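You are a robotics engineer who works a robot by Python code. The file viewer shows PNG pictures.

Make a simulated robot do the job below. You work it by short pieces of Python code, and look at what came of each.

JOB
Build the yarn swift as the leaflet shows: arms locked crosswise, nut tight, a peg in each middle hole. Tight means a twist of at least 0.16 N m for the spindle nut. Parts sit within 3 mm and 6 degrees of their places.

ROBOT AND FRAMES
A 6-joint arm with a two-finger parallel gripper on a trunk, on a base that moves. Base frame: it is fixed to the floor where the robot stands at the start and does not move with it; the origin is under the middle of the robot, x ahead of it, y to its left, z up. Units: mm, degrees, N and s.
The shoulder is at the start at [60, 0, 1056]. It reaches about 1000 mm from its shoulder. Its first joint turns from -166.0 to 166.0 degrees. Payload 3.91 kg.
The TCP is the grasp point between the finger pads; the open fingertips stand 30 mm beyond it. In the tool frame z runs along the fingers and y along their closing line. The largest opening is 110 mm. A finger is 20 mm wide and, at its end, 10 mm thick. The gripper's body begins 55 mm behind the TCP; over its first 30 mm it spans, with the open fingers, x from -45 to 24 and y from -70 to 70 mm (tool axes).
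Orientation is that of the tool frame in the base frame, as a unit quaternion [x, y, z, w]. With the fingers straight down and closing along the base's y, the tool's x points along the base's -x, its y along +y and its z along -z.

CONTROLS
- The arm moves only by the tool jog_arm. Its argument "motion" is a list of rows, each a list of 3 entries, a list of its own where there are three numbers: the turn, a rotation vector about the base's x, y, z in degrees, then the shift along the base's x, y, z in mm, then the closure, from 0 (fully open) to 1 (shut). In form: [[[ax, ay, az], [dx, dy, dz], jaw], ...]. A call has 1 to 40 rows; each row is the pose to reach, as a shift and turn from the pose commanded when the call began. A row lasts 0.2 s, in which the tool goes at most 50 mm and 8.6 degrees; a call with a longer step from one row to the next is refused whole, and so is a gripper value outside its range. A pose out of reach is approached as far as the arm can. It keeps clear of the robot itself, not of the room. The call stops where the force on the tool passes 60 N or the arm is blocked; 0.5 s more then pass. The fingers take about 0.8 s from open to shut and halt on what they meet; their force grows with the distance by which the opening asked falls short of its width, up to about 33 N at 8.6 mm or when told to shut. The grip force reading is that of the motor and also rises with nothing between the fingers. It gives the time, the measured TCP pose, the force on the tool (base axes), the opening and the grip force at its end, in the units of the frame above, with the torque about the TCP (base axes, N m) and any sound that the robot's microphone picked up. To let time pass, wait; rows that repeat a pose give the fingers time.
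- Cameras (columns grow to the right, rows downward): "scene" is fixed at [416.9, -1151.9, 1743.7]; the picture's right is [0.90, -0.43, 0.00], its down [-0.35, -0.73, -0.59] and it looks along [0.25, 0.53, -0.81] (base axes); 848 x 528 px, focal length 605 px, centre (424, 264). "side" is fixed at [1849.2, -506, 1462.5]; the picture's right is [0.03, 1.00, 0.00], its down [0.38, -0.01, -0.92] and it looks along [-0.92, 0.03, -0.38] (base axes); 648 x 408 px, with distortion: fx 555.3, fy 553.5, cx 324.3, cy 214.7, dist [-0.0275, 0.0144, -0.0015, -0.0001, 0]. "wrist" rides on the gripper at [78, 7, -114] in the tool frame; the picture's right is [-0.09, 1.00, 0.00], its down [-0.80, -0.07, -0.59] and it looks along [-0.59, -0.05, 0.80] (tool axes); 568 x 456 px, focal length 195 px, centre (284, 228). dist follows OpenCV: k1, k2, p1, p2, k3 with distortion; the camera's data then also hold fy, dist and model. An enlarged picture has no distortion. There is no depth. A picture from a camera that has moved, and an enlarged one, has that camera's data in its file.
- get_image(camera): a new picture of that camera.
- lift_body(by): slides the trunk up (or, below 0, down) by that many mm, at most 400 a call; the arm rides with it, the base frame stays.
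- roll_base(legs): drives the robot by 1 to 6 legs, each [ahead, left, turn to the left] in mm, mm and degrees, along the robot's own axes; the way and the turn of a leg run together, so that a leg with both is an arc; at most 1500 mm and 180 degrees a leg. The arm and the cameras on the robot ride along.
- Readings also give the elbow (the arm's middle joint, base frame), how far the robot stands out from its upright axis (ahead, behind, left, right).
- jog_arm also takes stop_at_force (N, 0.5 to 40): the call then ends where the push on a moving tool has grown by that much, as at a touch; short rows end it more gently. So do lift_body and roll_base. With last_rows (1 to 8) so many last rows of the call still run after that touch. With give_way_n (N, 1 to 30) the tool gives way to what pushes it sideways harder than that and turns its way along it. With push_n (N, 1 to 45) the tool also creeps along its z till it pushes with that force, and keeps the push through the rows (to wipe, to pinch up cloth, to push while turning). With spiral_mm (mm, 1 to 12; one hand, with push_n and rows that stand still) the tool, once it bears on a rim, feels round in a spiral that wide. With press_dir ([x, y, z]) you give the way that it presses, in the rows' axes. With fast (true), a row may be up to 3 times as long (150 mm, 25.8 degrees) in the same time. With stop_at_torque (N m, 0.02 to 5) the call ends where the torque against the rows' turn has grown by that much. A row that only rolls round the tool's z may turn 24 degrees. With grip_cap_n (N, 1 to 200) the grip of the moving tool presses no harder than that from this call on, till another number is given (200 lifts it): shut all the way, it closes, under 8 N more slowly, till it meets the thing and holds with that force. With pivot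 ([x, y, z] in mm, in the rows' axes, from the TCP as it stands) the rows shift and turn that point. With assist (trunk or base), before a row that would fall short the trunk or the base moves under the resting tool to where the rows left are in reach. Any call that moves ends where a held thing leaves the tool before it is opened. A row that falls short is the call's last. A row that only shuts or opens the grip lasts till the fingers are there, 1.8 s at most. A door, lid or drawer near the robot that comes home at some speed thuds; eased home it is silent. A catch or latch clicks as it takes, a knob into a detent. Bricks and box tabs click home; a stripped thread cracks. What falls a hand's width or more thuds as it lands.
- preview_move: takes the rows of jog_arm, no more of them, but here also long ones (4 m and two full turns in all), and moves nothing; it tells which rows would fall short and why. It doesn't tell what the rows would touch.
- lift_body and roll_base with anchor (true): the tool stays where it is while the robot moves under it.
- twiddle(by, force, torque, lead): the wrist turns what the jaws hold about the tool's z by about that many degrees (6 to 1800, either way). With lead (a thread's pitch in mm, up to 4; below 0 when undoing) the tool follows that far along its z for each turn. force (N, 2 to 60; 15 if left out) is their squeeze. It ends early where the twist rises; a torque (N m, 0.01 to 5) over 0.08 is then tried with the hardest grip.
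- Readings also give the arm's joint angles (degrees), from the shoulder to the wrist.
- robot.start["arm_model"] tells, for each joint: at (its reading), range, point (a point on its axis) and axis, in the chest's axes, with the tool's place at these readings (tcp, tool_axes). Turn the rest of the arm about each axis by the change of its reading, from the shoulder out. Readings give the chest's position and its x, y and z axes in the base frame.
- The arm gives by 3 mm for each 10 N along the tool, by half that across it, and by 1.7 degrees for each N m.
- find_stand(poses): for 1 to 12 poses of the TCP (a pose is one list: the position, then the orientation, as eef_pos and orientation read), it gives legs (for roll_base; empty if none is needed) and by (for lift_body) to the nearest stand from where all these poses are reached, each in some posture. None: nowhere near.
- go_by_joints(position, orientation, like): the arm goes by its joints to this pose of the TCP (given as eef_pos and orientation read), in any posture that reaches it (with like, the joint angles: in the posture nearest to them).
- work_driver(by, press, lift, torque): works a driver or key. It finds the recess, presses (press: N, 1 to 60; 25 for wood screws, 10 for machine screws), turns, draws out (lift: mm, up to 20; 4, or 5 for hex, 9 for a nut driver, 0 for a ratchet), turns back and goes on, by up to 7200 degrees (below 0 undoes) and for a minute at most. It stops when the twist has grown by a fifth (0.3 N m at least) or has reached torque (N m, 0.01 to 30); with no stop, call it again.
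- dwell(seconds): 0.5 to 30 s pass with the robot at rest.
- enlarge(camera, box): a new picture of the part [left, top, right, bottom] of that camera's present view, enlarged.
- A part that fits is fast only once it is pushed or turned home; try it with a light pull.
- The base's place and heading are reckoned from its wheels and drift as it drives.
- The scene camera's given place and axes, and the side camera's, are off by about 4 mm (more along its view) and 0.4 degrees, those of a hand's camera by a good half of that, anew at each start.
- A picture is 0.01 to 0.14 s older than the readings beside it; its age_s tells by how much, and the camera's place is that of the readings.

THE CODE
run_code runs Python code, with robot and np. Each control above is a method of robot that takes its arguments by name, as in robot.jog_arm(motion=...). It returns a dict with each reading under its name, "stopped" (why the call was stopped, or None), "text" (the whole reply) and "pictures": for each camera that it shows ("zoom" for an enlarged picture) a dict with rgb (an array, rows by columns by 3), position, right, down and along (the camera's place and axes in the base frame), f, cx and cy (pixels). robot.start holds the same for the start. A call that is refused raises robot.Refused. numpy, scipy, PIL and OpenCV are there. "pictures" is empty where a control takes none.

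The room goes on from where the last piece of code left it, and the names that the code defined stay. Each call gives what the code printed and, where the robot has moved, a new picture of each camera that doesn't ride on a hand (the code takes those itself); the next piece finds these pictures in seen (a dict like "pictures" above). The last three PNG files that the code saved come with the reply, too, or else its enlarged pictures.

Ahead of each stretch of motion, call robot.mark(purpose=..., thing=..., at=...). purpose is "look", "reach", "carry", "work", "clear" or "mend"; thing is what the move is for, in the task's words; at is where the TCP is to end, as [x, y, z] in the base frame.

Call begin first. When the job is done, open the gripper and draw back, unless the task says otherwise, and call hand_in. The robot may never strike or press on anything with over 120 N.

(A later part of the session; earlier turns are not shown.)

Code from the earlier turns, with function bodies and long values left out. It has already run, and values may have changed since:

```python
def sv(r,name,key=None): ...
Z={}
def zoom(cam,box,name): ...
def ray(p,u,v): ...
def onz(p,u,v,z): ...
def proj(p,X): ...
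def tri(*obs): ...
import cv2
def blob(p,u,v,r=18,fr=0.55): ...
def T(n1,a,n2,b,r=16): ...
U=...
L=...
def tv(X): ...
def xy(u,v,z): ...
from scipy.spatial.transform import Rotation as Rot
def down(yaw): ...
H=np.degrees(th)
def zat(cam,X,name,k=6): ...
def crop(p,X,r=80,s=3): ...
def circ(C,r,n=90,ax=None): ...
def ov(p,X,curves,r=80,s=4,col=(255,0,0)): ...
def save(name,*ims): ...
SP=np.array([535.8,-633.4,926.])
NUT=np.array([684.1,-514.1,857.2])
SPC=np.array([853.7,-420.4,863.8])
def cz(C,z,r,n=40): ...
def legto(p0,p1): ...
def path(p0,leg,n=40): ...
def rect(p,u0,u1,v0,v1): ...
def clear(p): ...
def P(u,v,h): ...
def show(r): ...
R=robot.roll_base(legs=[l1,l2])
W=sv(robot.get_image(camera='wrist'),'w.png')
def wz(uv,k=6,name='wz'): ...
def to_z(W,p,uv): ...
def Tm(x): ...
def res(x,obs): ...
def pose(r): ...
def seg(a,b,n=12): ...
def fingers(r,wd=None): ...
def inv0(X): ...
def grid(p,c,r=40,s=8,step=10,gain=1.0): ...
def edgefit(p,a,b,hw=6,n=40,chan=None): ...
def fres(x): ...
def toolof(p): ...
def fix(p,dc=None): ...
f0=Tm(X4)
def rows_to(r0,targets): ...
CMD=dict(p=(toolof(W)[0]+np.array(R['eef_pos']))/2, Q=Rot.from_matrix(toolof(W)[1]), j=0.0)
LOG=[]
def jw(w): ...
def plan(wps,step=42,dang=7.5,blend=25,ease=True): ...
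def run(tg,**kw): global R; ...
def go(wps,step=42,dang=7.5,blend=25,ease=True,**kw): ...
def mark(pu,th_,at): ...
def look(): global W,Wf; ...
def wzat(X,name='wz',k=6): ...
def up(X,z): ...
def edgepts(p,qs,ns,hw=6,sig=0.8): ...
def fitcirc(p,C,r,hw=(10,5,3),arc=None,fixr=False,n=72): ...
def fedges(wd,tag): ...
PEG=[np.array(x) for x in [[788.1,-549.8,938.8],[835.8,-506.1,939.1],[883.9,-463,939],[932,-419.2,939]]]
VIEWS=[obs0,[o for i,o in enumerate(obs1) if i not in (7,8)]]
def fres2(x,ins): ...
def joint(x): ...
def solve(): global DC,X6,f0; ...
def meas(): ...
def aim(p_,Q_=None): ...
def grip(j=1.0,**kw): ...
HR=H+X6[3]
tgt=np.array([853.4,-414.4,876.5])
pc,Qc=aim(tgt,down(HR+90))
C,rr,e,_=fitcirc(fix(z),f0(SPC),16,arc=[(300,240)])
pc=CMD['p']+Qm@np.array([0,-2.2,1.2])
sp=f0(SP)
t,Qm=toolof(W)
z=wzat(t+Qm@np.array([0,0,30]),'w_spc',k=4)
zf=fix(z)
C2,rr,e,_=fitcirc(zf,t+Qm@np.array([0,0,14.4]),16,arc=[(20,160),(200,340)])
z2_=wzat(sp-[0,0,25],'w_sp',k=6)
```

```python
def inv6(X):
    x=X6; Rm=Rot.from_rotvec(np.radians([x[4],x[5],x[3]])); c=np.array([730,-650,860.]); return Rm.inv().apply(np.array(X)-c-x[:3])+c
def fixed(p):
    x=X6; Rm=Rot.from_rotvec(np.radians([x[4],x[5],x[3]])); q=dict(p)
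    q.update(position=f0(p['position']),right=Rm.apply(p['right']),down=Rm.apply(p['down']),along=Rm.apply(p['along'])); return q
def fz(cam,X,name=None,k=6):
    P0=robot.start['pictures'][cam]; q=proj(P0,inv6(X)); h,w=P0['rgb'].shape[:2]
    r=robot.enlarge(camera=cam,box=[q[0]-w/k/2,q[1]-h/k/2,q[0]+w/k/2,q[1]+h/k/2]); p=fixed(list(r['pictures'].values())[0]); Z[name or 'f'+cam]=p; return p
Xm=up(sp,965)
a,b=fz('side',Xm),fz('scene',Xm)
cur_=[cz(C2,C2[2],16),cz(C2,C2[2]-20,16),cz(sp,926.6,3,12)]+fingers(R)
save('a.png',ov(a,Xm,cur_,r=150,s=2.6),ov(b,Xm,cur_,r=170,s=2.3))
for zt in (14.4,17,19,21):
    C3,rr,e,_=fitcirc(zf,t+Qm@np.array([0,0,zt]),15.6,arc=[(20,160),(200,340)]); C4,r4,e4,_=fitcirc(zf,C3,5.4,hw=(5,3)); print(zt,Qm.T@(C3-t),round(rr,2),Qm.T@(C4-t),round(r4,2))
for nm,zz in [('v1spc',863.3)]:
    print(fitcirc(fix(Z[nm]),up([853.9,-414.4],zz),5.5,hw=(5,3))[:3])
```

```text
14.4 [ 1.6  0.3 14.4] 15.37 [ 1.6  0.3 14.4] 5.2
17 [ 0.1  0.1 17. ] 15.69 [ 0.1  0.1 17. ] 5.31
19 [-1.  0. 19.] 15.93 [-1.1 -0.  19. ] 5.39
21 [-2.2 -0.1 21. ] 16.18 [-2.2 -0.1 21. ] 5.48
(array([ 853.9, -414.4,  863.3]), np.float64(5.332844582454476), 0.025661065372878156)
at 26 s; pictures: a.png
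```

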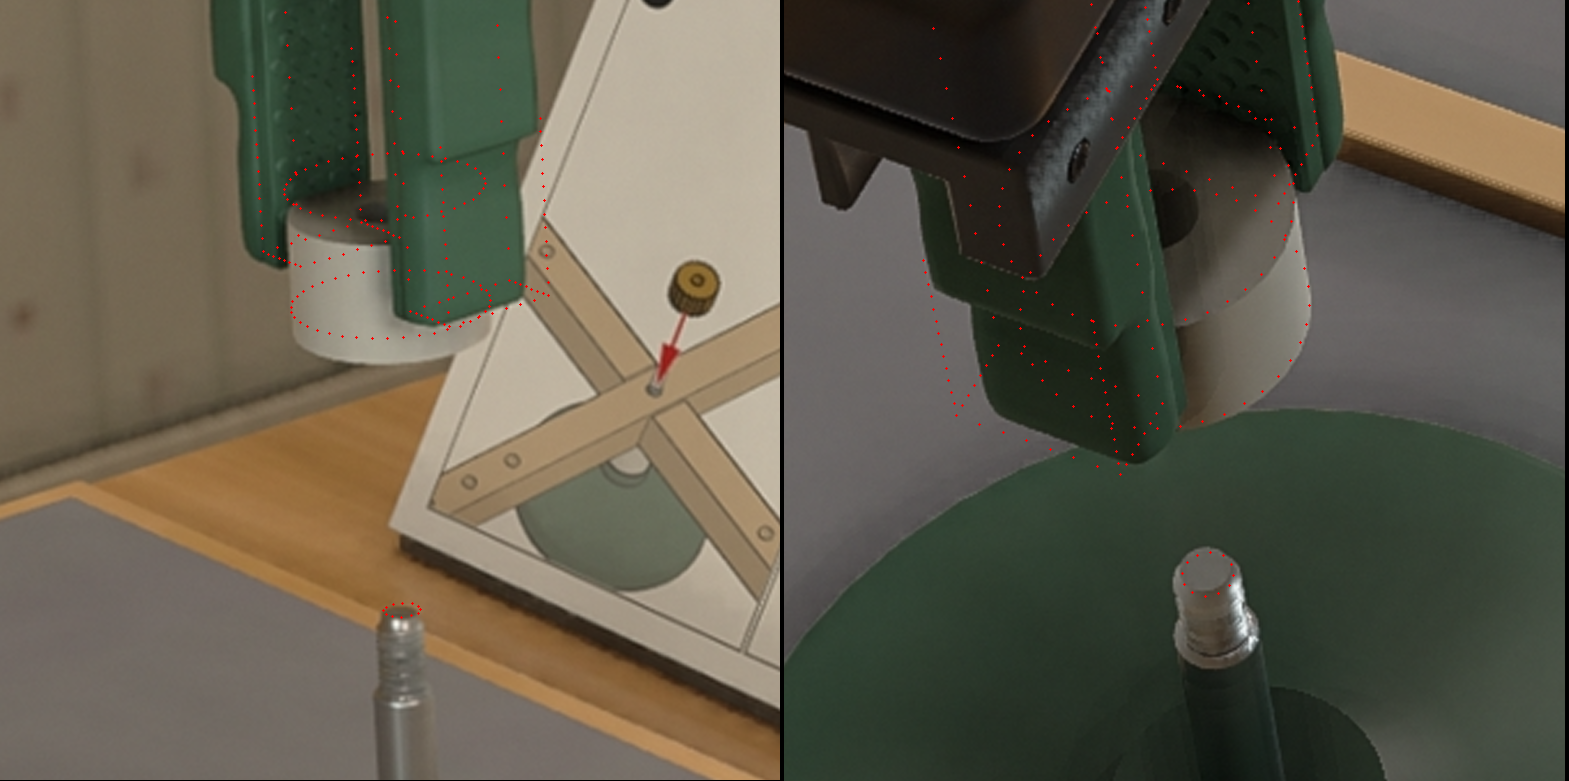

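```python
zf2=fix(z2_)
g=np.array([ (1176-764)/3, 558/3])+proj(zf2,sp-[0,0,25])-130
Ct,rt,e,_=fitcirc(zf2,onz(zf2,*g,926.6),2.9,hw=(4,2.5)); print('tip',Ct,rt,e)
Cc,rc,e,_=fitcirc(zf2,up(Ct,872.8),17,hw=(5,3),arc=[(320,40),(140,220),(240,300)]); print('collar',Cc,rc,e)
zb=wzat(up(Ct,860),'w_base',k=2.5); Cb,rb,e,_=fitcirc(fix(zb),up(Ct,853),73,hw=(8,4),arc=[(150,30)]); print('base',Cb,rb,e)
HS=np.array([-0.7,0,38.5]); print('spacer bottom',t+Qm@HS,'tilt',np.degrees(Qm[:2,2]).round(2).tolist())
save('a.png',ov(zf2,sp-[0,0,25],[cz(Ct,926.6,rt,12),cz(Ct,912.6,5,16),cz(Cc,872.8,5,16),cz(Cc,872.8,rc)],r=130,s=3),ov(fix(zb),up(Ct,860),[cz(Cb,853,rb,80)],r=200,s=2))
```

```text
tip [ 524.3 -610.3  926.6] 3.244642924060936 0.09371938151634374
collar [ 523.8 -610.6  872.8] 16.977239589090377 0.04165553108736475
base [ 523.9 -610.8  853. ] 69.83894991028367 0.2072898015672422
spacer bottom [ 525.3 -608.5  976.1] tilt [-0.32, -0.04]
at 26 s; pictures: a.png
```

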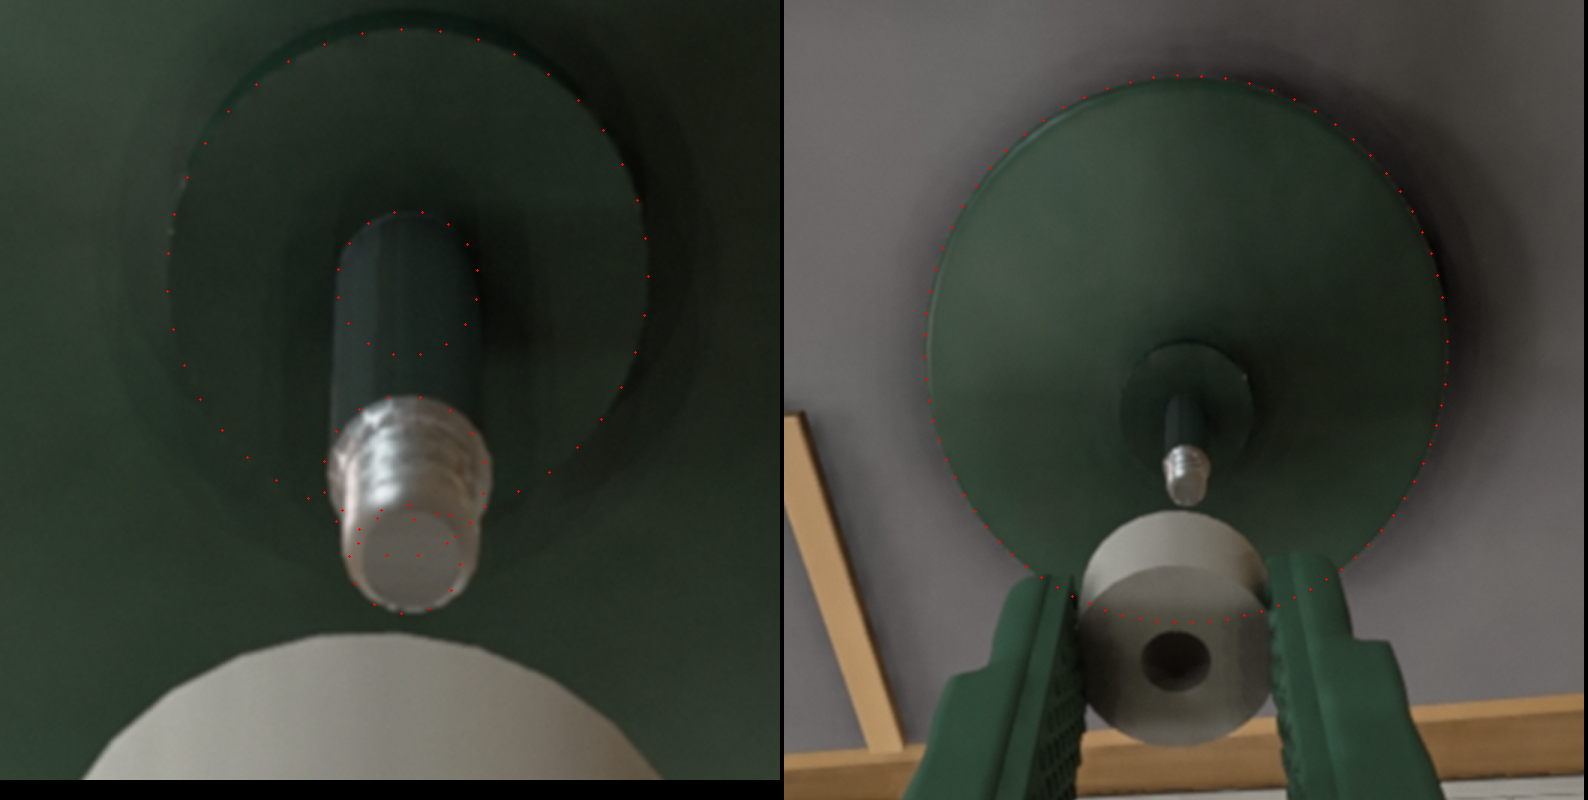

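```python
SPr=np.array([524.0,-610.5,926.6])
d=up(SPr,930.5)-(t+Qm@HS)
go([(CMD['p']+d,None,None)],step=25)
def basefit(guess):
    zb=wzat(up(guess,860),'w_base',k=2); Cb,rb,e,_=fitcirc(fix(zb),up(guess,853),69.84,hw=(8,4),arc=[(160,20)]); print('base',Cb,round(rb,2),round(e,2)); return Cb,zb
look(); t,Qm=toolof(W)
z=wzat(t+Qm@np.array([0,0,30]),'w_spc',k=4); zf=fix(z); C2,rr,e,_=fitcirc(zf,t+Qm@np.array([-0.7,0,18.5]),15.87,arc=[(20,160),(200,340)]); print(C2,rr,e,'in tool',Qm.T@(C2-t))
Cb,zb=basefit(SPr); print('spacer bottom',t+Qm@HS)
a,b=fz('side',up(sp,930)),fz('scene',up(sp,930))
save('a.png',grid(a,proj(a,up(sp,930)),r=70,s=5.5,step=20),grid(b,proj(b,up(sp,930)),r=100,s=3.8,step=20))
save('b.png',ov(fix(zb),up(SPr,860),[cz(Cb,853,69.84,80)],r=200,s=2))
```

```text
t 27.1 tcp [ 525.9 -613.6  967.6] err [ 1.3 -0.3 -0.8] rot [0.05, 0.1, -0.13] F [-0.1, 0.2, -0.3] T [-0.01, 0.0, -0.02] w 28.8 32.5 J [-18.5, 47.5, 0.0, 69.8, 0.1, 62.5, 18.7] {}
[ 525.8 -613.9  949.7] 15.87497645091076 0.037299458894248794 in tool [-0.8  0.  18.5]
base [ 524.3 -612.1  853. ] 69.73 0.17
spacer bottom [ 525.9 -613.9  929.7]
at 27 s; pictures: scene, side, a.png, b.png
```

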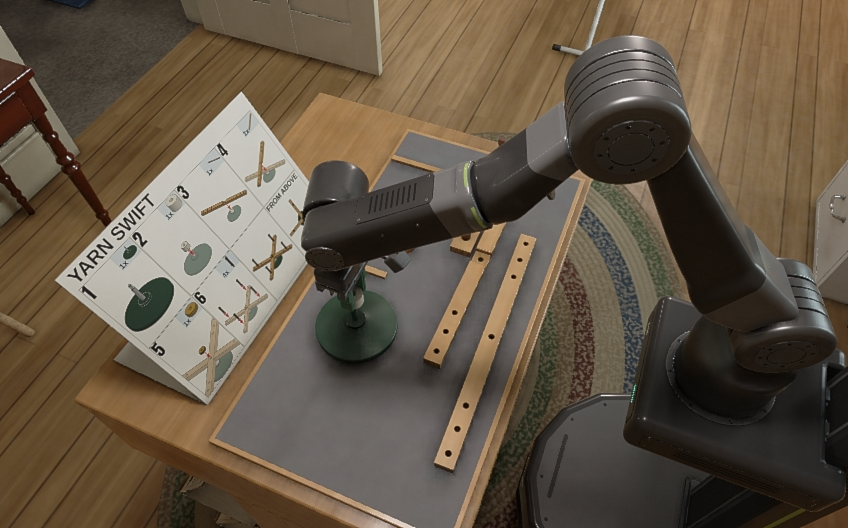

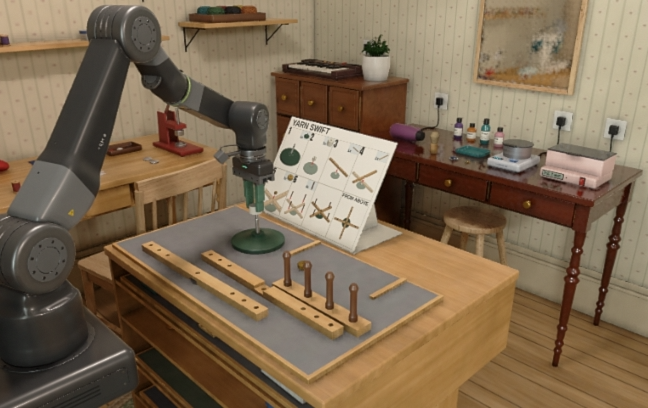

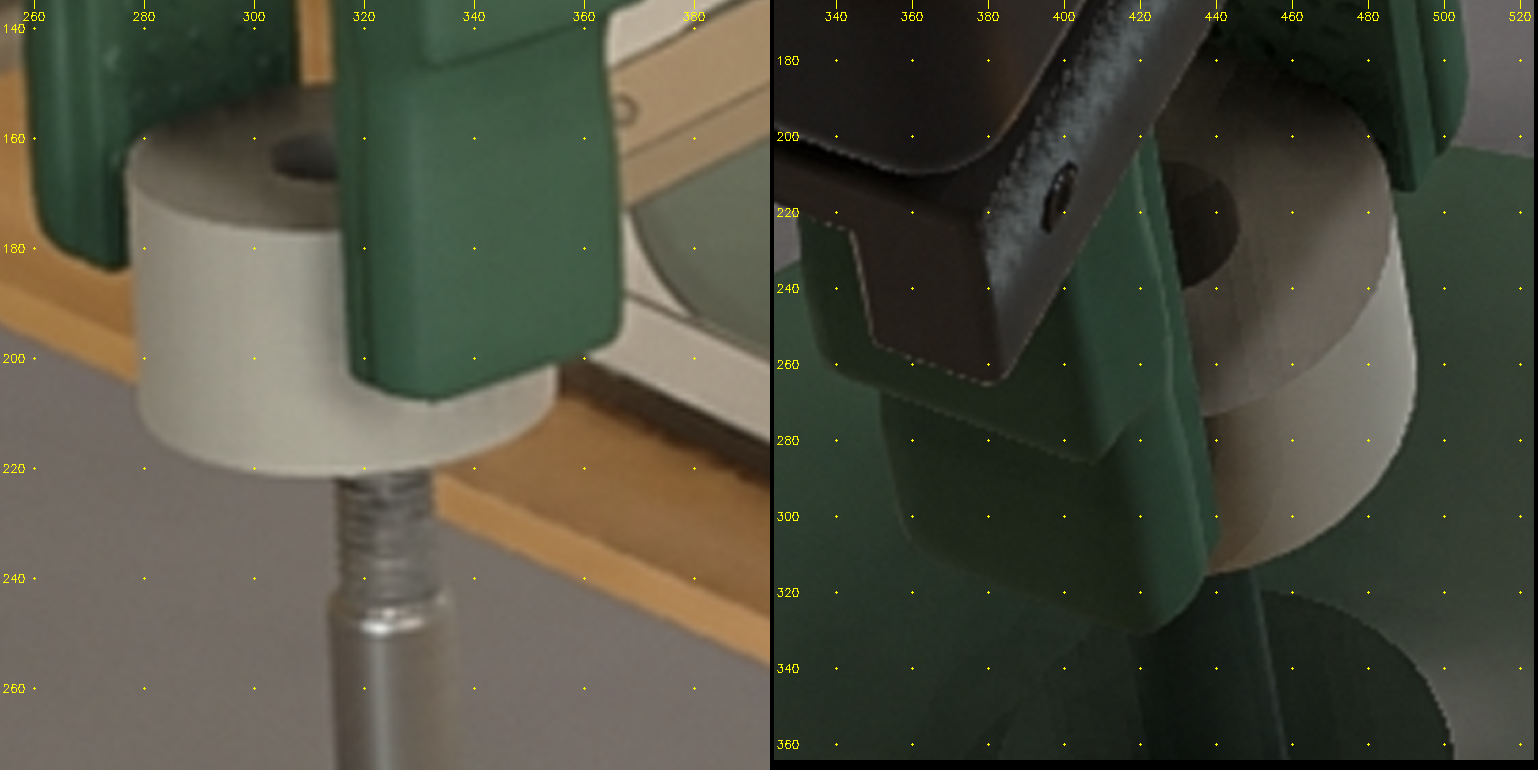

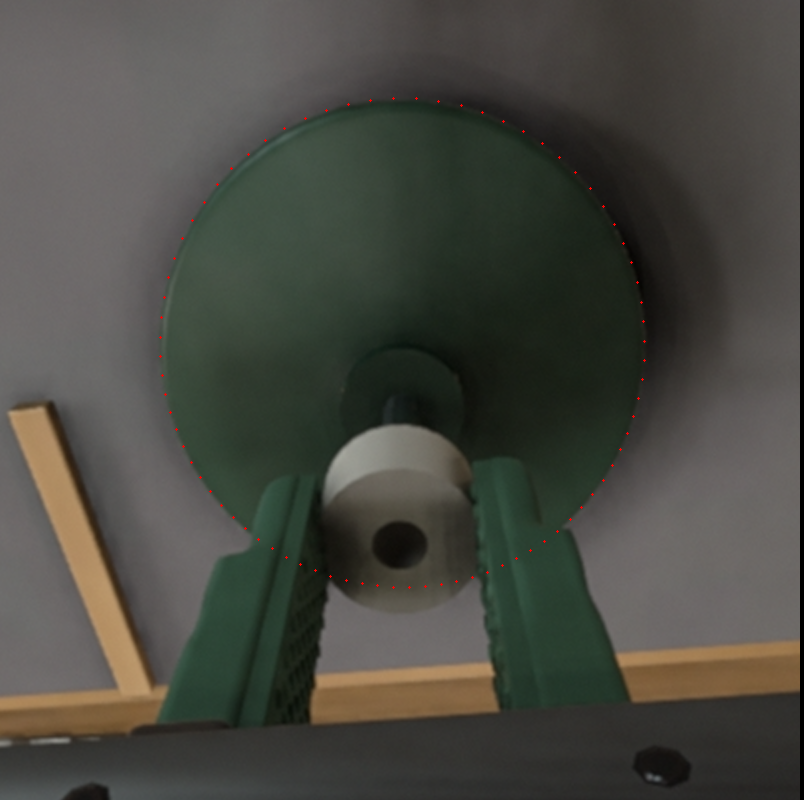

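```python
def spacer_check():
    global t,Qm
    look(); t,Qm=toolof(W)
    z=wzat(t+Qm@np.array([0,0,30]),'w_spc',k=4); zf=fix(z); C2,rr,e,_=fitcirc(zf,t+Qm@np.array([-0.7,0,18.5]),15.87,arc=[(20,160),(200,340)]); print(rr,e,'in tool',Qm.T@(C2-t))
    Cb,zb=basefit(SPr); print('spacer bottom',t+Qm@HS,'offset',(t+Qm@HS-Cb)[:2])
    a,b=fz('side',up(sp,930)),fz('scene',up(sp,930))
    save('a.png',grid(a,proj(a,up(sp,925)),r=70,s=5.5,step=20),grid(b,proj(b,up(sp,925)),r=100,s=3.8,step=20))
go([(CMD['p']+[-1.4,2.0,-2.0],None,None)])
spacer_check()
```

```text
t 27.7 tcp [ 524.3 -611.4  965.8] err [ 1.1 -0.1 -0.6] rot [0.05, 0.1, -0.13] F [-0.4, -0.2, 0.2] T [0.01, -0.01, 0.04] w 28.8 32.8 J [-18.4, 47.9, 0.0, 69.3, 0.1, 62.6, 18.6] {}
15.857628392797585 0.04087586934128229 in tool [-0.8  0.  18.5]
base [ 525.1 -611.6  853. ] 69.73 0.2
spacer bottom [ 524.7 -611.1  927.5] offset [-0.5  0.5]
at 28 s; pictures: scene, side, a.png
```

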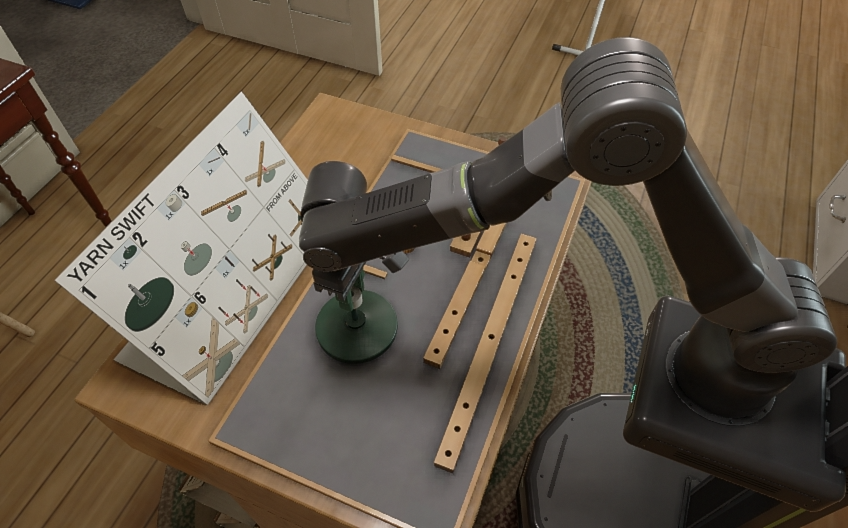

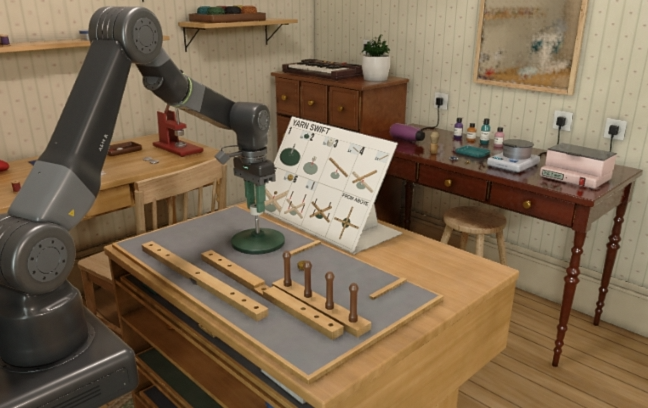

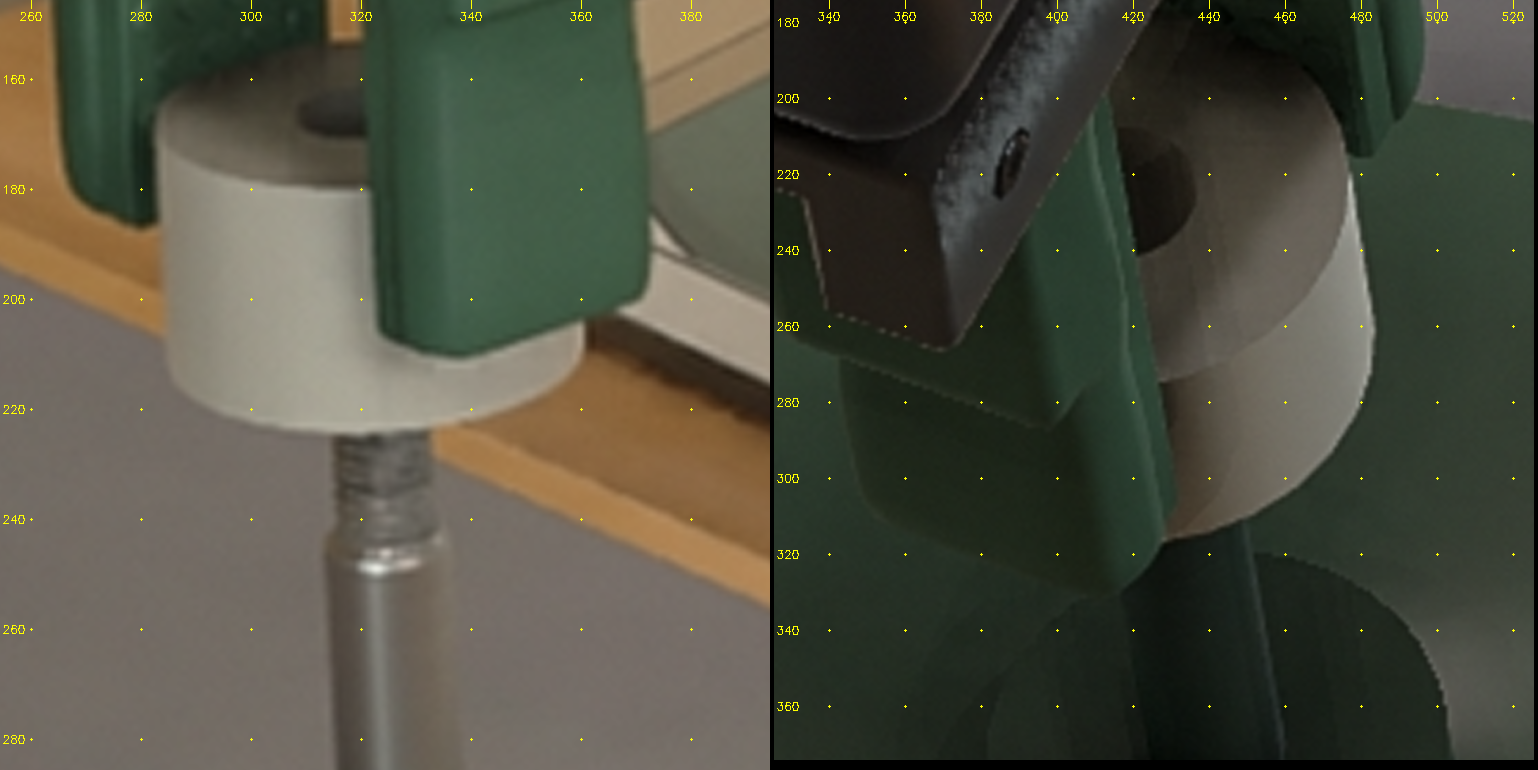

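```python
go([(CMD['p']+[0.1,-0.1,-58],None,None)],step=5,ease=False,stop_at_force=6)
spacer_check()
a=fz('side',up(sp,890)); save('b.png',grid(a,proj(a,up(sp,890)),r=100,s=4,step=20))
```

```text
t: 30.9
eef_pos: [524.4, -611.6, 910.4]
orientation: [0.904, -0.427, -0.001, 0.0]
ft_force: [-0.3, 0.9, 1.3]
wrist_torque: [0.02, -0.02, -0.03]
gripper_width: 28.8
gripper_force: 33.1
joint angles: [-18.4, 52.4, 0.0, 71.2, 0.0, 56.2, 18.7]
elbow: [723.8, -809.9, 1357.6]
joints allow a turn about the tool's z of: [150.0, -190.0]
trunk travel left (down, up): [-471.0, 69.0]
robot x, y, heading: [1024.0, -1017.9, 129.8]
stands out: [681.0, 280.0, 280.0, 280.0]
chest position: [1024.4, -1020.6, 1054.9]
chest axes: [[-0.6395, 0.7688, -0.0017], [-0.7688, -0.6395, -0.0006], [-0.0015, 0.0009, 1.0]]
stopped in row 12: the force on the tool changed by as much as was asked; the commanded pose now lies on the row's line, as far along as the tool got
15.93895128237851 0.04734352338140546 in tool [-0.8  0.  18.5]
base [ 524.1 -611.1  853. ] 70.17 0.09
spacer bottom [ 524.4 -611.6  872.9] offset [ 0.3 -0.5]
at 31 s; pictures: scene, side, a.png, b.png
```

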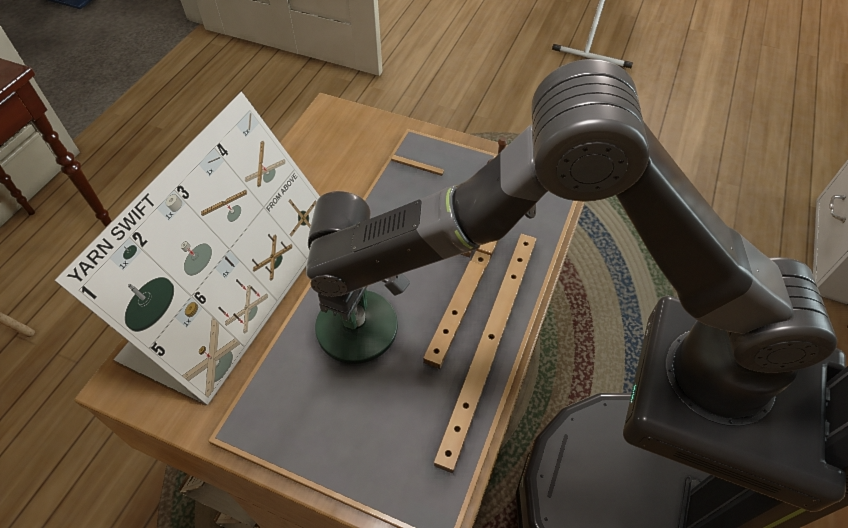

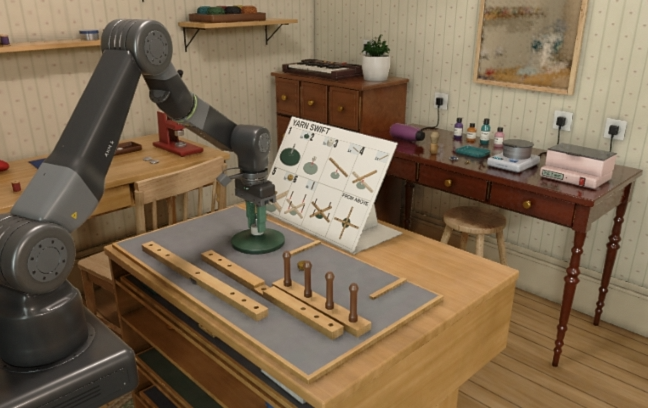

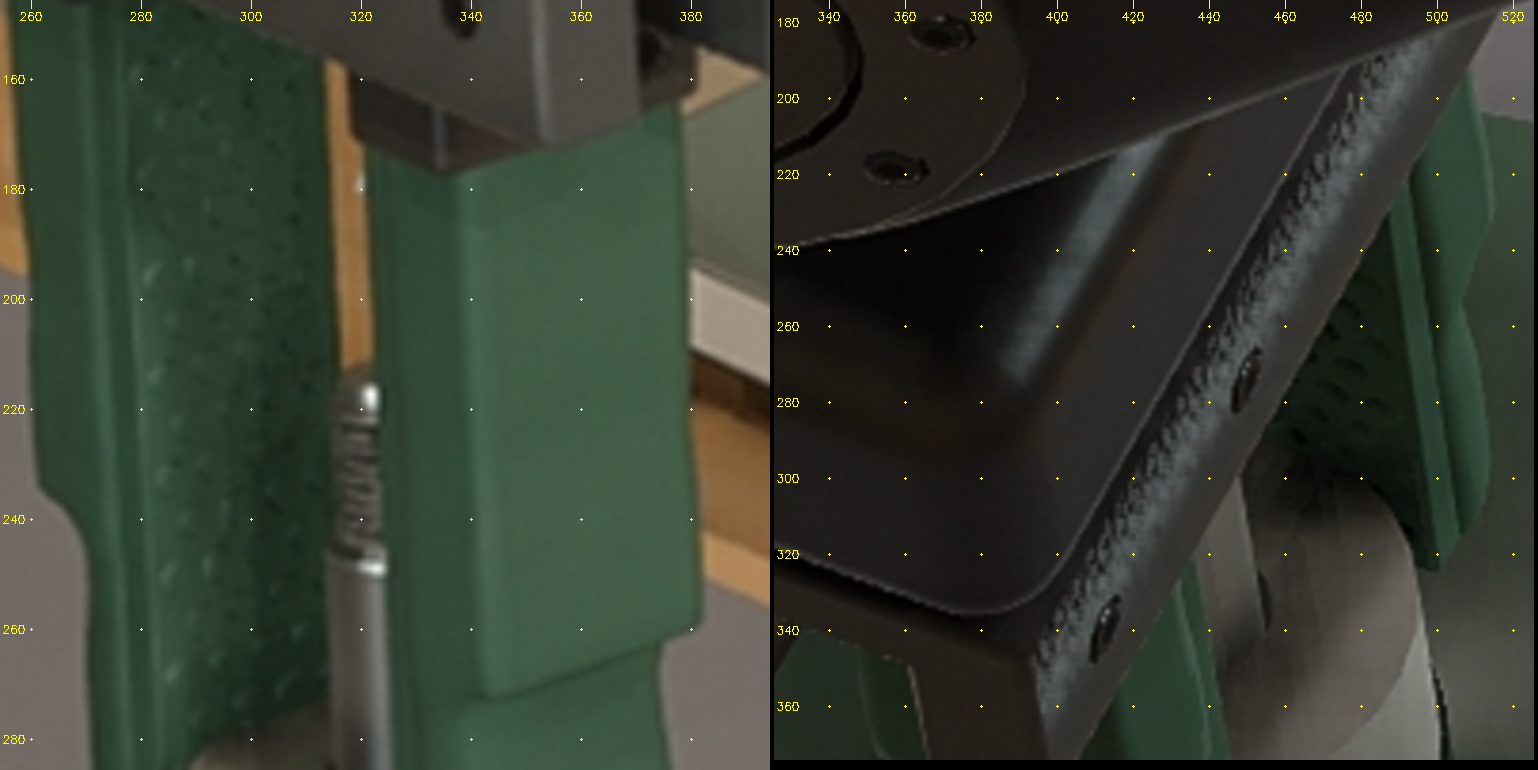

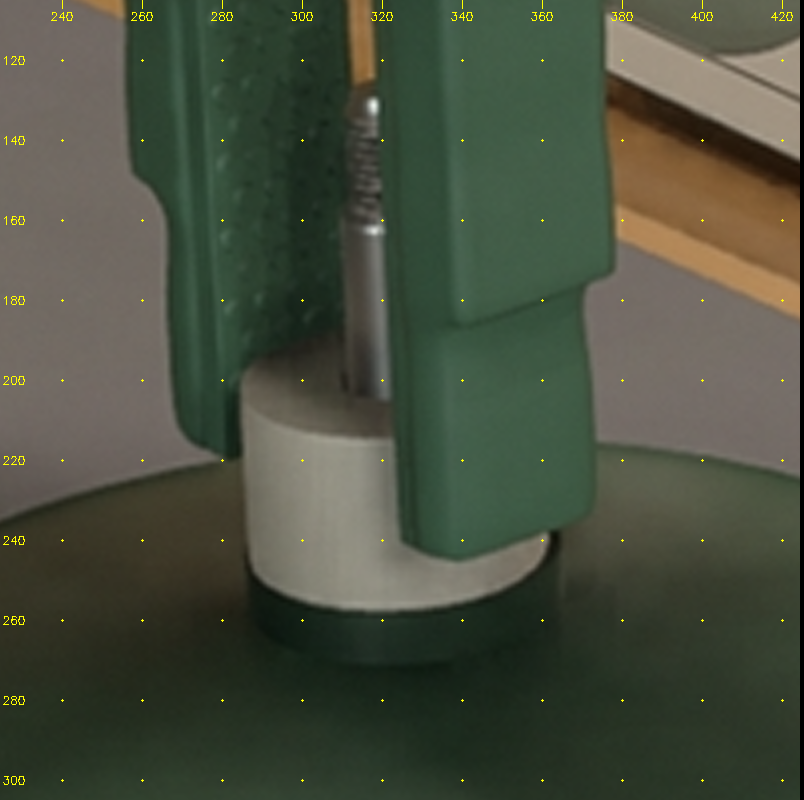

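```python
def run(tg,**kw):
    global R
    p0,Q0=CMD['p'],CMD['Q']
    rows=[[np.degrees((Qt*Q0.inv()).as_rotvec()).tolist(),(np.array(pt)-p0).tolist(),float(j)] for pt,Qt,j in tg]
    R=robot.jog_arm(motion=rows,**kw); LOG.append(R); p_,Q_=pose(R)
    CMD.update(p=np.array(tg[-1][0],float),Q=tg[-1][1],j=tg[-1][2])
    if R['stopped']:
        pts=np.vstack([seg(a,b,30) for a,b in zip([p0]+[x[0] for x in tg[:-1]],[x[0] for x in tg])]); CMD['p']=pts[np.argmin(np.linalg.norm(pts-p_,axis=1))]
    if kw.get('push_n') or kw.get('give_way_n'): CMD['p']=p_
    extra=[l for l in R['text'].split('\n') if l.split(':')[0] not in ('t','eef_pos','orientation','ft_force','wrist_torque','gripper_width','gripper_force','joint angles','elbow','trunk travel left (down, up)','robot x, y, heading','stands out','chest position','chest axes')]
    print('t',R['t'],'tcp',p_,'err',p_-CMD['p'],'rot',np.degrees((Q_*CMD['Q'].inv()).as_rotvec()).round(2).tolist(),'F',R['ft_force'],'T',R['wrist_torque'],'w',R['gripper_width'],R['gripper_force'],'J',R['joint angles'],extra)
    return R
CMD['p']=np.array([523.3,-611.4,911.0])
Lr=np.array([f0(x) for x in L]); Ur=np.array([f0(x) for x in U])
aL=np.degrees(np.arctan2(*(Lr[6]-Lr[0])[[1,0]])); eL=np.array([np.cos(np.radians(aL)),np.sin(np.radians(aL)),0]); print(aL,HR)
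gL=up(Lr[3]-27*eL,876)
mark('clear','spacer',up(CMD['p'],975))
run([(CMD['p'],CMD['Q'],jw(50))])
mark('reach','lower arm (notch up)',gL)
go([(up(CMD['p'],985),None,None),(up(gL,975)*0.7+0.3*up(CMD['p'],1000),down(aL+165),None),(up(gL,935),down(aL+180),jw(52))])
look(); t,Qm=toolof(W)
z=wzat(Lr[3],'w_L3',k=4); C3,rr,e,_=fitcirc(fix(z),Lr[3],5.5); print(C3-Lr[3],rr,e,'in tool',Qm.T@(C3-t))
save('a.png',cv2.resize(W['rgb'],None,fx=1.5,fy=1.5),ov(fix(z),C3,[cz(C3,C3[2],rr,16)],r=200,s=1.7))
```

```text
38.51211631477932 39.56051036227681
t 31.4 tcp [ 524.3 -611.9  910.5] err [ 1.  -0.5 -0.5] rot [0.0, -0.0, -0.13] F [0.1, 0.5, 0.3] T [-0.02, 0.03, -0.03] w 49.9 0.1 J [-18.4, 52.5, 0.0, 71.1, 0.0, 56.3, 18.7] ['mean force: [-0.41, 0.32, -0.02]', "joints allow a turn about the tool's z of: [150.0, -190.0]"]
t 35.6 tcp [ 766.8 -608.1  934. ] err [ 4.4  1.3 -1. ] rot [-0.04, 0.11, -0.23] F [0.1, 0.0, 0.3] T [0.02, 0.0, -0.02] w 51.5 0.0 J [-0.1, 35.4, 0.0, 100.8, -0.1, 43.6, -88.5] ["joints allow a turn about the tool's z of: [260.0, -80.0]"]
[-1.2  0.8  0. ] 5.373629310728167 0.04503503502263673 in tool [23.7 -4.  83.1]
at 36 s; pictures: scene, side, a.png
```

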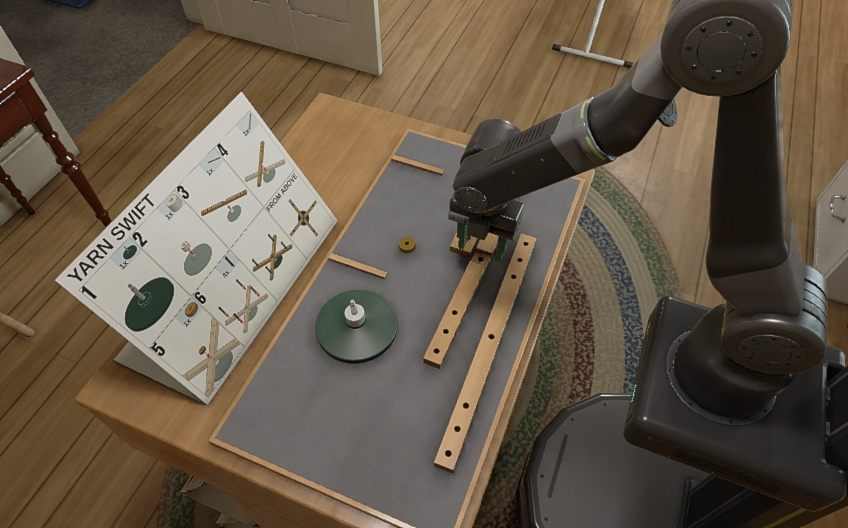

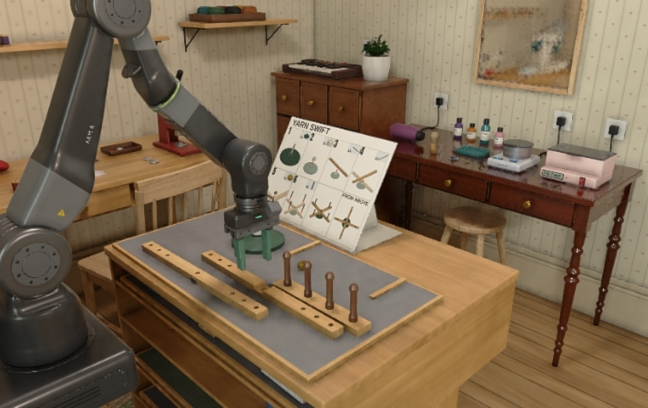

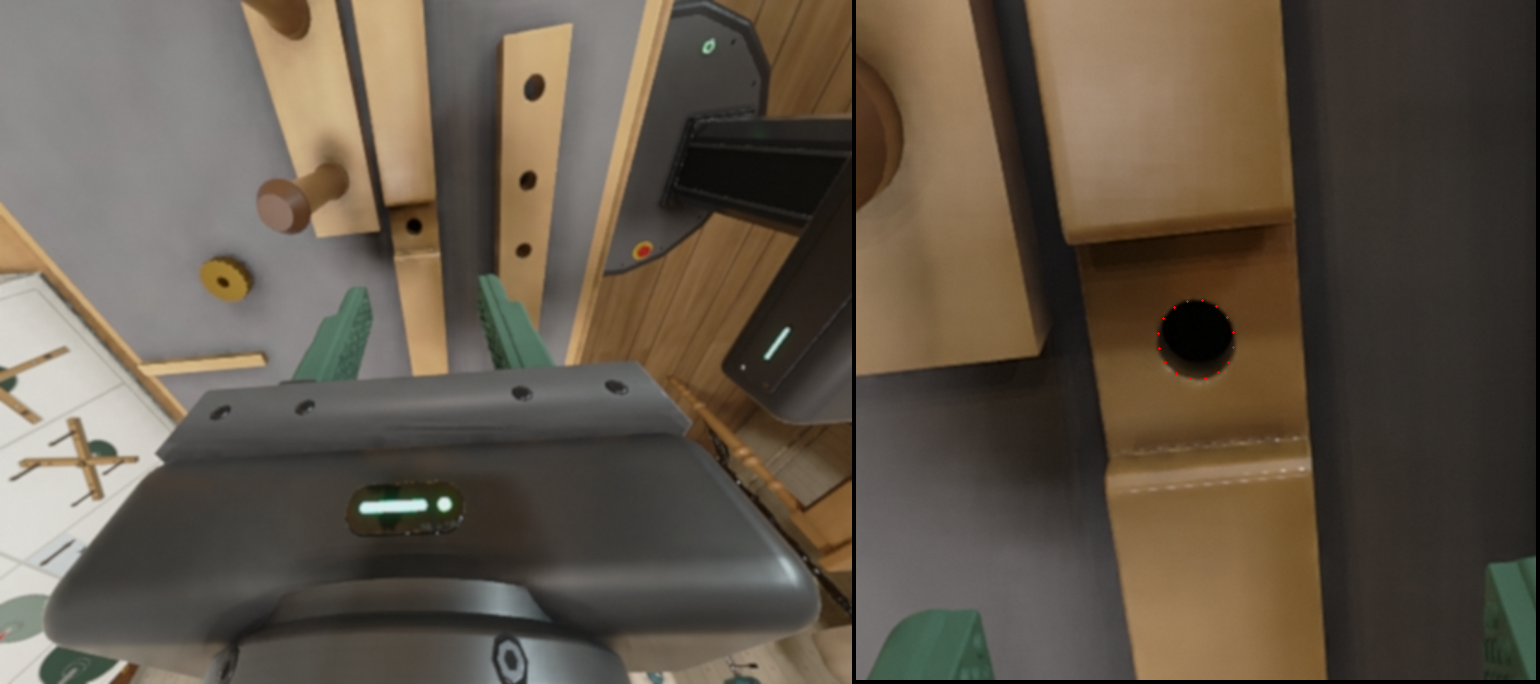

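```python
obs2=[]
for nm,X,r_ in [('L3',L[3],5.4),('U4',U[4],5.2),('U5',U[5],5.2),('U6',U[6],5.2),('nut',NUT,4.2),('peg0',PEG[0],5.9)]:
    z=wzat(f0(X),'v2'+nm); C,rr,e,_=fitcirc(fix(z),f0(X),r_,hw=(14,6,3)); print(nm,C-f0(X),round(rr,2),round(e,3)); obs2.append((z,*proj(fix(z),C),X))
VIEWS.append(obs2); s=solve(); Wf=fix(W)
def armedges(Cn,e_,ztop,spans,k=2.5,hw=10):
    """side edges of an arm's top face; Cn centre guess, e_ direction. returns points"""
    n_=np.array([-e_[1],e_[0],0]); pts={-1:[],1:[]}
    for s0,s1 in spans:
        z=fix(wzat(up(Cn+e_*(s0+s1)/2,ztop),'w_e',k=k))
        for sg in (-1,1):
            a=proj(z,up(Cn+e_*s0+n_*15*sg,ztop)); b=proj(z,up(Cn+e_*s1+n_*15*sg,ztop)); f=edgefit(z,a,b,hw=hw)
            pts[sg]+= [onz(z,*f[0],ztop),onz(z,*f[1],ztop)]; 
    return {k_:np.array(v) for k_,v in pts.items()}
C3,rr,e,_=fitcirc(fix(Z['v2L3']),Lr[3],5.4,hw=(14,6,3))
pe=armedges(C3,eL,860.5,[(-55,-22),(25,90)])
for sg in pe: print(sg,[(Qm.T@(x-t)).round(2).tolist() for x in pe[sg]])
print(Qm.T@(C3-t))
```

```text
L3 [-1.2  0.8  0. ] 5.39 0.05
U4 [-1.1  1.   0. ] 5.19 0.052
U5 [-1.2  0.8  0. ] 5.22 0.049
U6 [-1.4  0.9  0. ] 5.27 0.046
nut [-0.8  0.4  0. ] 4.27 0.008
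peg0 [-1.5  0.5  0. ] 5.95 0.023
DC [-4.42, 1.34, 2.45, -0.07, 0.32, 0.16, 1.08] [0.28, 0.24, 0.49, 0.07, 0.08, 0.07, 0.16]
X [-11.6, 12.77, 0.11, -2.8, -0.16, 0.07] [0.46, 0.4, 0.6, 0.07, 0.09, 0.08]
n [[0.13, 0.08, 0.49, 0.02, 0.01, -0.02], [0.53, -0.28, -0.16, -0.0, -0.03, 0.01], [-0.76, 0.2, -0.29, 0.01, 0.0, 0.02]] 0.6277551780153554
-1 [[-31.38, 11.11, 74.58], [1.62, 11.01, 74.63], [48.63, 10.79, 74.7], [113.64, 10.57, 74.8]]
1 [[-31.37, -18.77, 74.6], [1.62, -18.86, 74.65], [48.6, -19.09, 74.72], [113.6, -19.25, 74.82]]
[23.6 -4.  83.1]
at 36 s; pictures: 137_zoom.png, 138_zoom.png, 139_zoom.png
```

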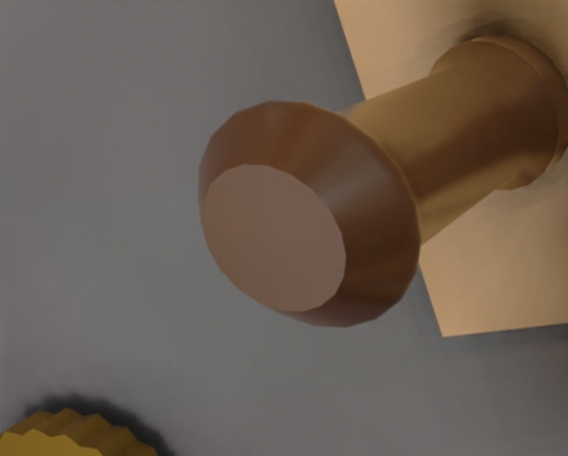

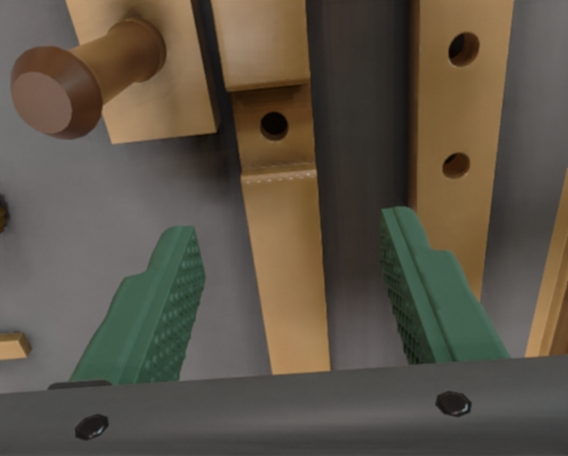

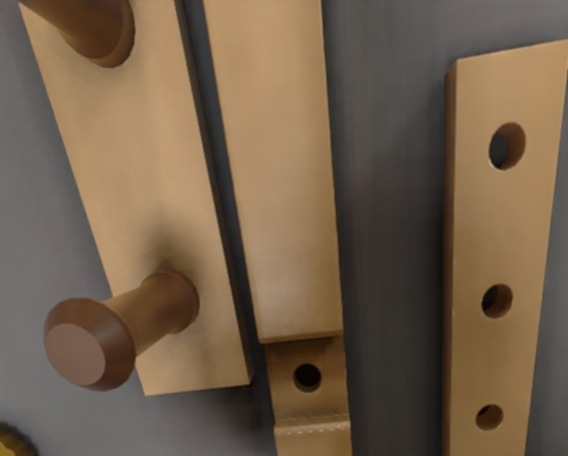

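```python
BIAS=np.array([0.8,-0.3,-0.3])
pm,_=meas(); tgt=pm+Qm@np.array([-4,-3.9,60]); print(tgt)
go([(tgt-BIAS,None,jw(48))],step=25)
look(); t,Qm=toolof(W)
z=wzat(Lr[3],'w_L3',k=4); C3,rr,e,_=fitcirc(fix(z),up(C3,851.3),5.4,hw=(18,8,3)); print(C3,rr,e,'in tool',Qm.T@(C3-t))
pe=armedges(C3,eL,860.2,[(25,70)])
for sg in pe: print(sg,[(Qm.T@(x-t)).round(2).tolist() for x in pe[sg]])
a=fz('scene',t-[0,0,20]); b=fz('side',t-[0,0,20])
save('a.png',cv2.resize(W['rgb'],None,fx=1.4,fy=1.4),crop(b,t-[0,0,20],110,3))
```

```text
[ 761.  -608.3  874.6]
t 37.0 tcp [ 762.3 -608.8  876.1] err [ 2.1 -0.8  1.2] rot [-0.04, 0.11, -0.23] F [-0.2, -0.2, -0.5] T [-0.02, 0.01, -0.03] w 48.5 0.1 J [-0.5, 43.0, 0.0, 101.7, -0.1, 35.2, -88.1] ["joints allow a turn about the tool's z of: [260.0, -80.0]"]
[ 781.1 -589.6  851.3] 5.4478913945791545 0.04519923918925084 in tool [26.1 -2.  25.8]
-1 [[51.16, 12.96, 16.92], [96.16, 12.8, 16.96]]
1 [[51.08, -17.07, 16.94], [96.08, -17.21, 16.99]]
at 37 s; pictures: scene, side, a.png
```

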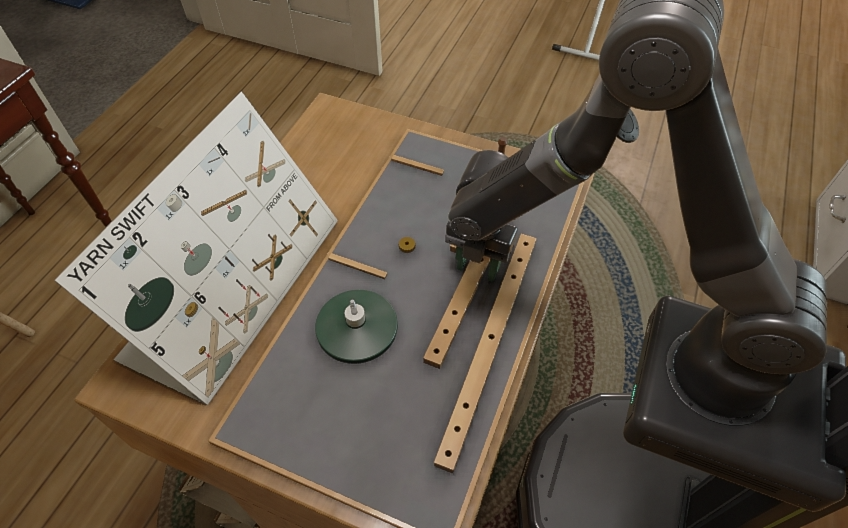

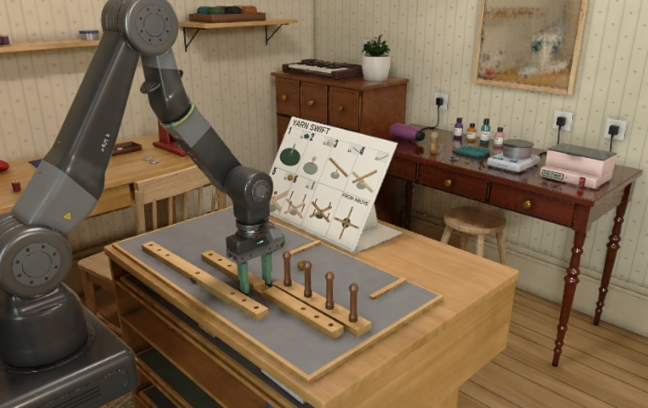

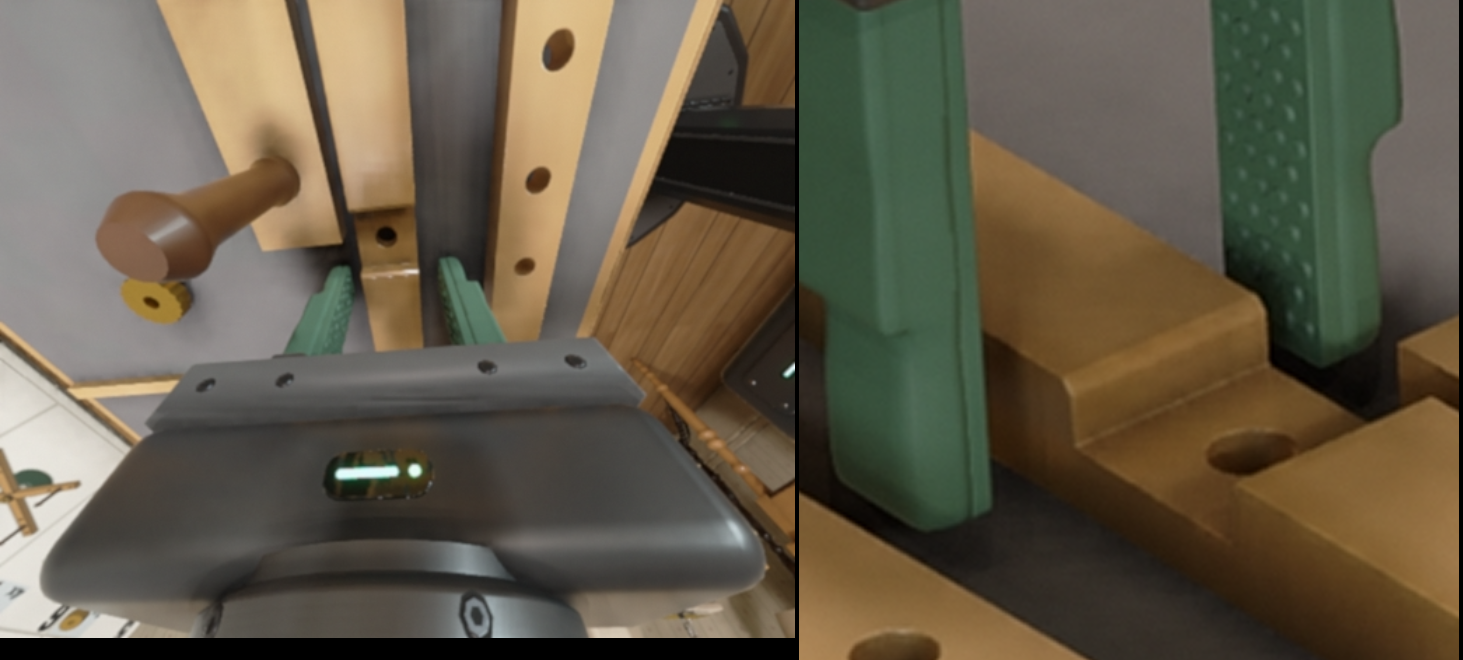

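```python
pc=CMD['p']+Qm@np.array([-0.8,-2.0,2.6])
run([(pc,CMD['Q'],jw(40)),(pc,CMD['Q'],1.0),(pc,CMD['Q'],1.0),(pc,CMD['Q'],1.0)])
def armpose(zt,zh,hx,tag='L'):
    """held arm in the tool frame: top at tool z=zt, centre hole's rim at zh"""
    global t,Qm
    t,Qm=toolof(W); out={}
    def tp(z):  # picture in tool frame, with tool z flipped up so that fitcirc works
        q=fix(z); F=np.diag([1,-1,-1.])@Qm.T; q=dict(q); q.update(position=F@(q['position']-t),right=F@q['right'],down=F@q['down'],along=F@q['along']); return q
    z=tp(wzat(t+Qm@np.array([hx,0,zh]),'w_h',k=5)); C,rr,e,_=fitcirc(z,[hx,0,-zh],5.45,hw=(14,6,3)); out['hole']=C*[1,-1,-1]; print('hole',(C*[1,-1,-1]).round(2).tolist(),round(rr,2),round(e,2))
    for s0,s1 in [(hx+22,hx+60),(hx+60,hx+95)]:
        z=tp(wzat(t+Qm@np.array([(s0+s1)/2,0,zt]),'w_e',k=3)); P_=[]
        for sg in (-1,1):
            f=edgefit(z,proj(z,[s0,15*sg,-zt]),proj(z,[s1,15*sg,-zt]),hw=10); P_.append([onz(z,*f[0],-zt),onz(z,*f[1],-zt)])
        P_=np.array(P_)
        for i in (0,1):
            wd=P_[1,i,1]-P_[0,i,1]; print('x',P_[:,i,0].mean().round(1),'y',(-P_[:,i,1].mean()).round(2),'width',wd.round(2),'-> top z',round((zt+111.1)*30/wd-111.1,1))
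    return out
look(); armpose(14.3,23.2,27)
```

```text
t 38.0 tcp [ 761.3 -607.9  873.9] err [ 3.  -1.   1.6] rot [-0.11, -0.04, -0.08] F [0.9, 0.1, 1.2] T [0.15, -0.14, -0.06] w 29.9 32.7 J [-0.5, 43.5, 0.0, 101.4, -0.1, 35.1, -88.1] ['mean force: [1.16, 0.5, 2.17]', "joints allow a turn about the tool's z of: [260.0, -80.0]"]
hole [26.26, -0.04, 23.2] 5.46 0.04
x 49.0 y -0.06 width 30.06 -> top z 14.0
x 87.0 y -0.12 width 30.05 -> top z 14.1
code20:23: RuntimeWarning: invalid value encountered in divide
  pts.append(c+nn*(w@ts[2:-2])/w.sum())
code37:16: RuntimeWarning: divide by zero encountered in scalar divide
  wd=P_[1,i,1]-P_[0,i,1]; print('x',P_[:,i,0].mean().round(1),'y',(-P_[:,i,1].mean()).round(2),'width',wd.round(2),'-> top z',round((zt+111.1)*30/wd-111.1,1))
x 107.9 y -40.56 width 0.0 -> top z inf
x 107.9 y -40.56 width 0.0 -> top z inf
at 38 s; pictures: scene, side, 149_zoom.png, 150_zoom.png, 151_zoom.png
```

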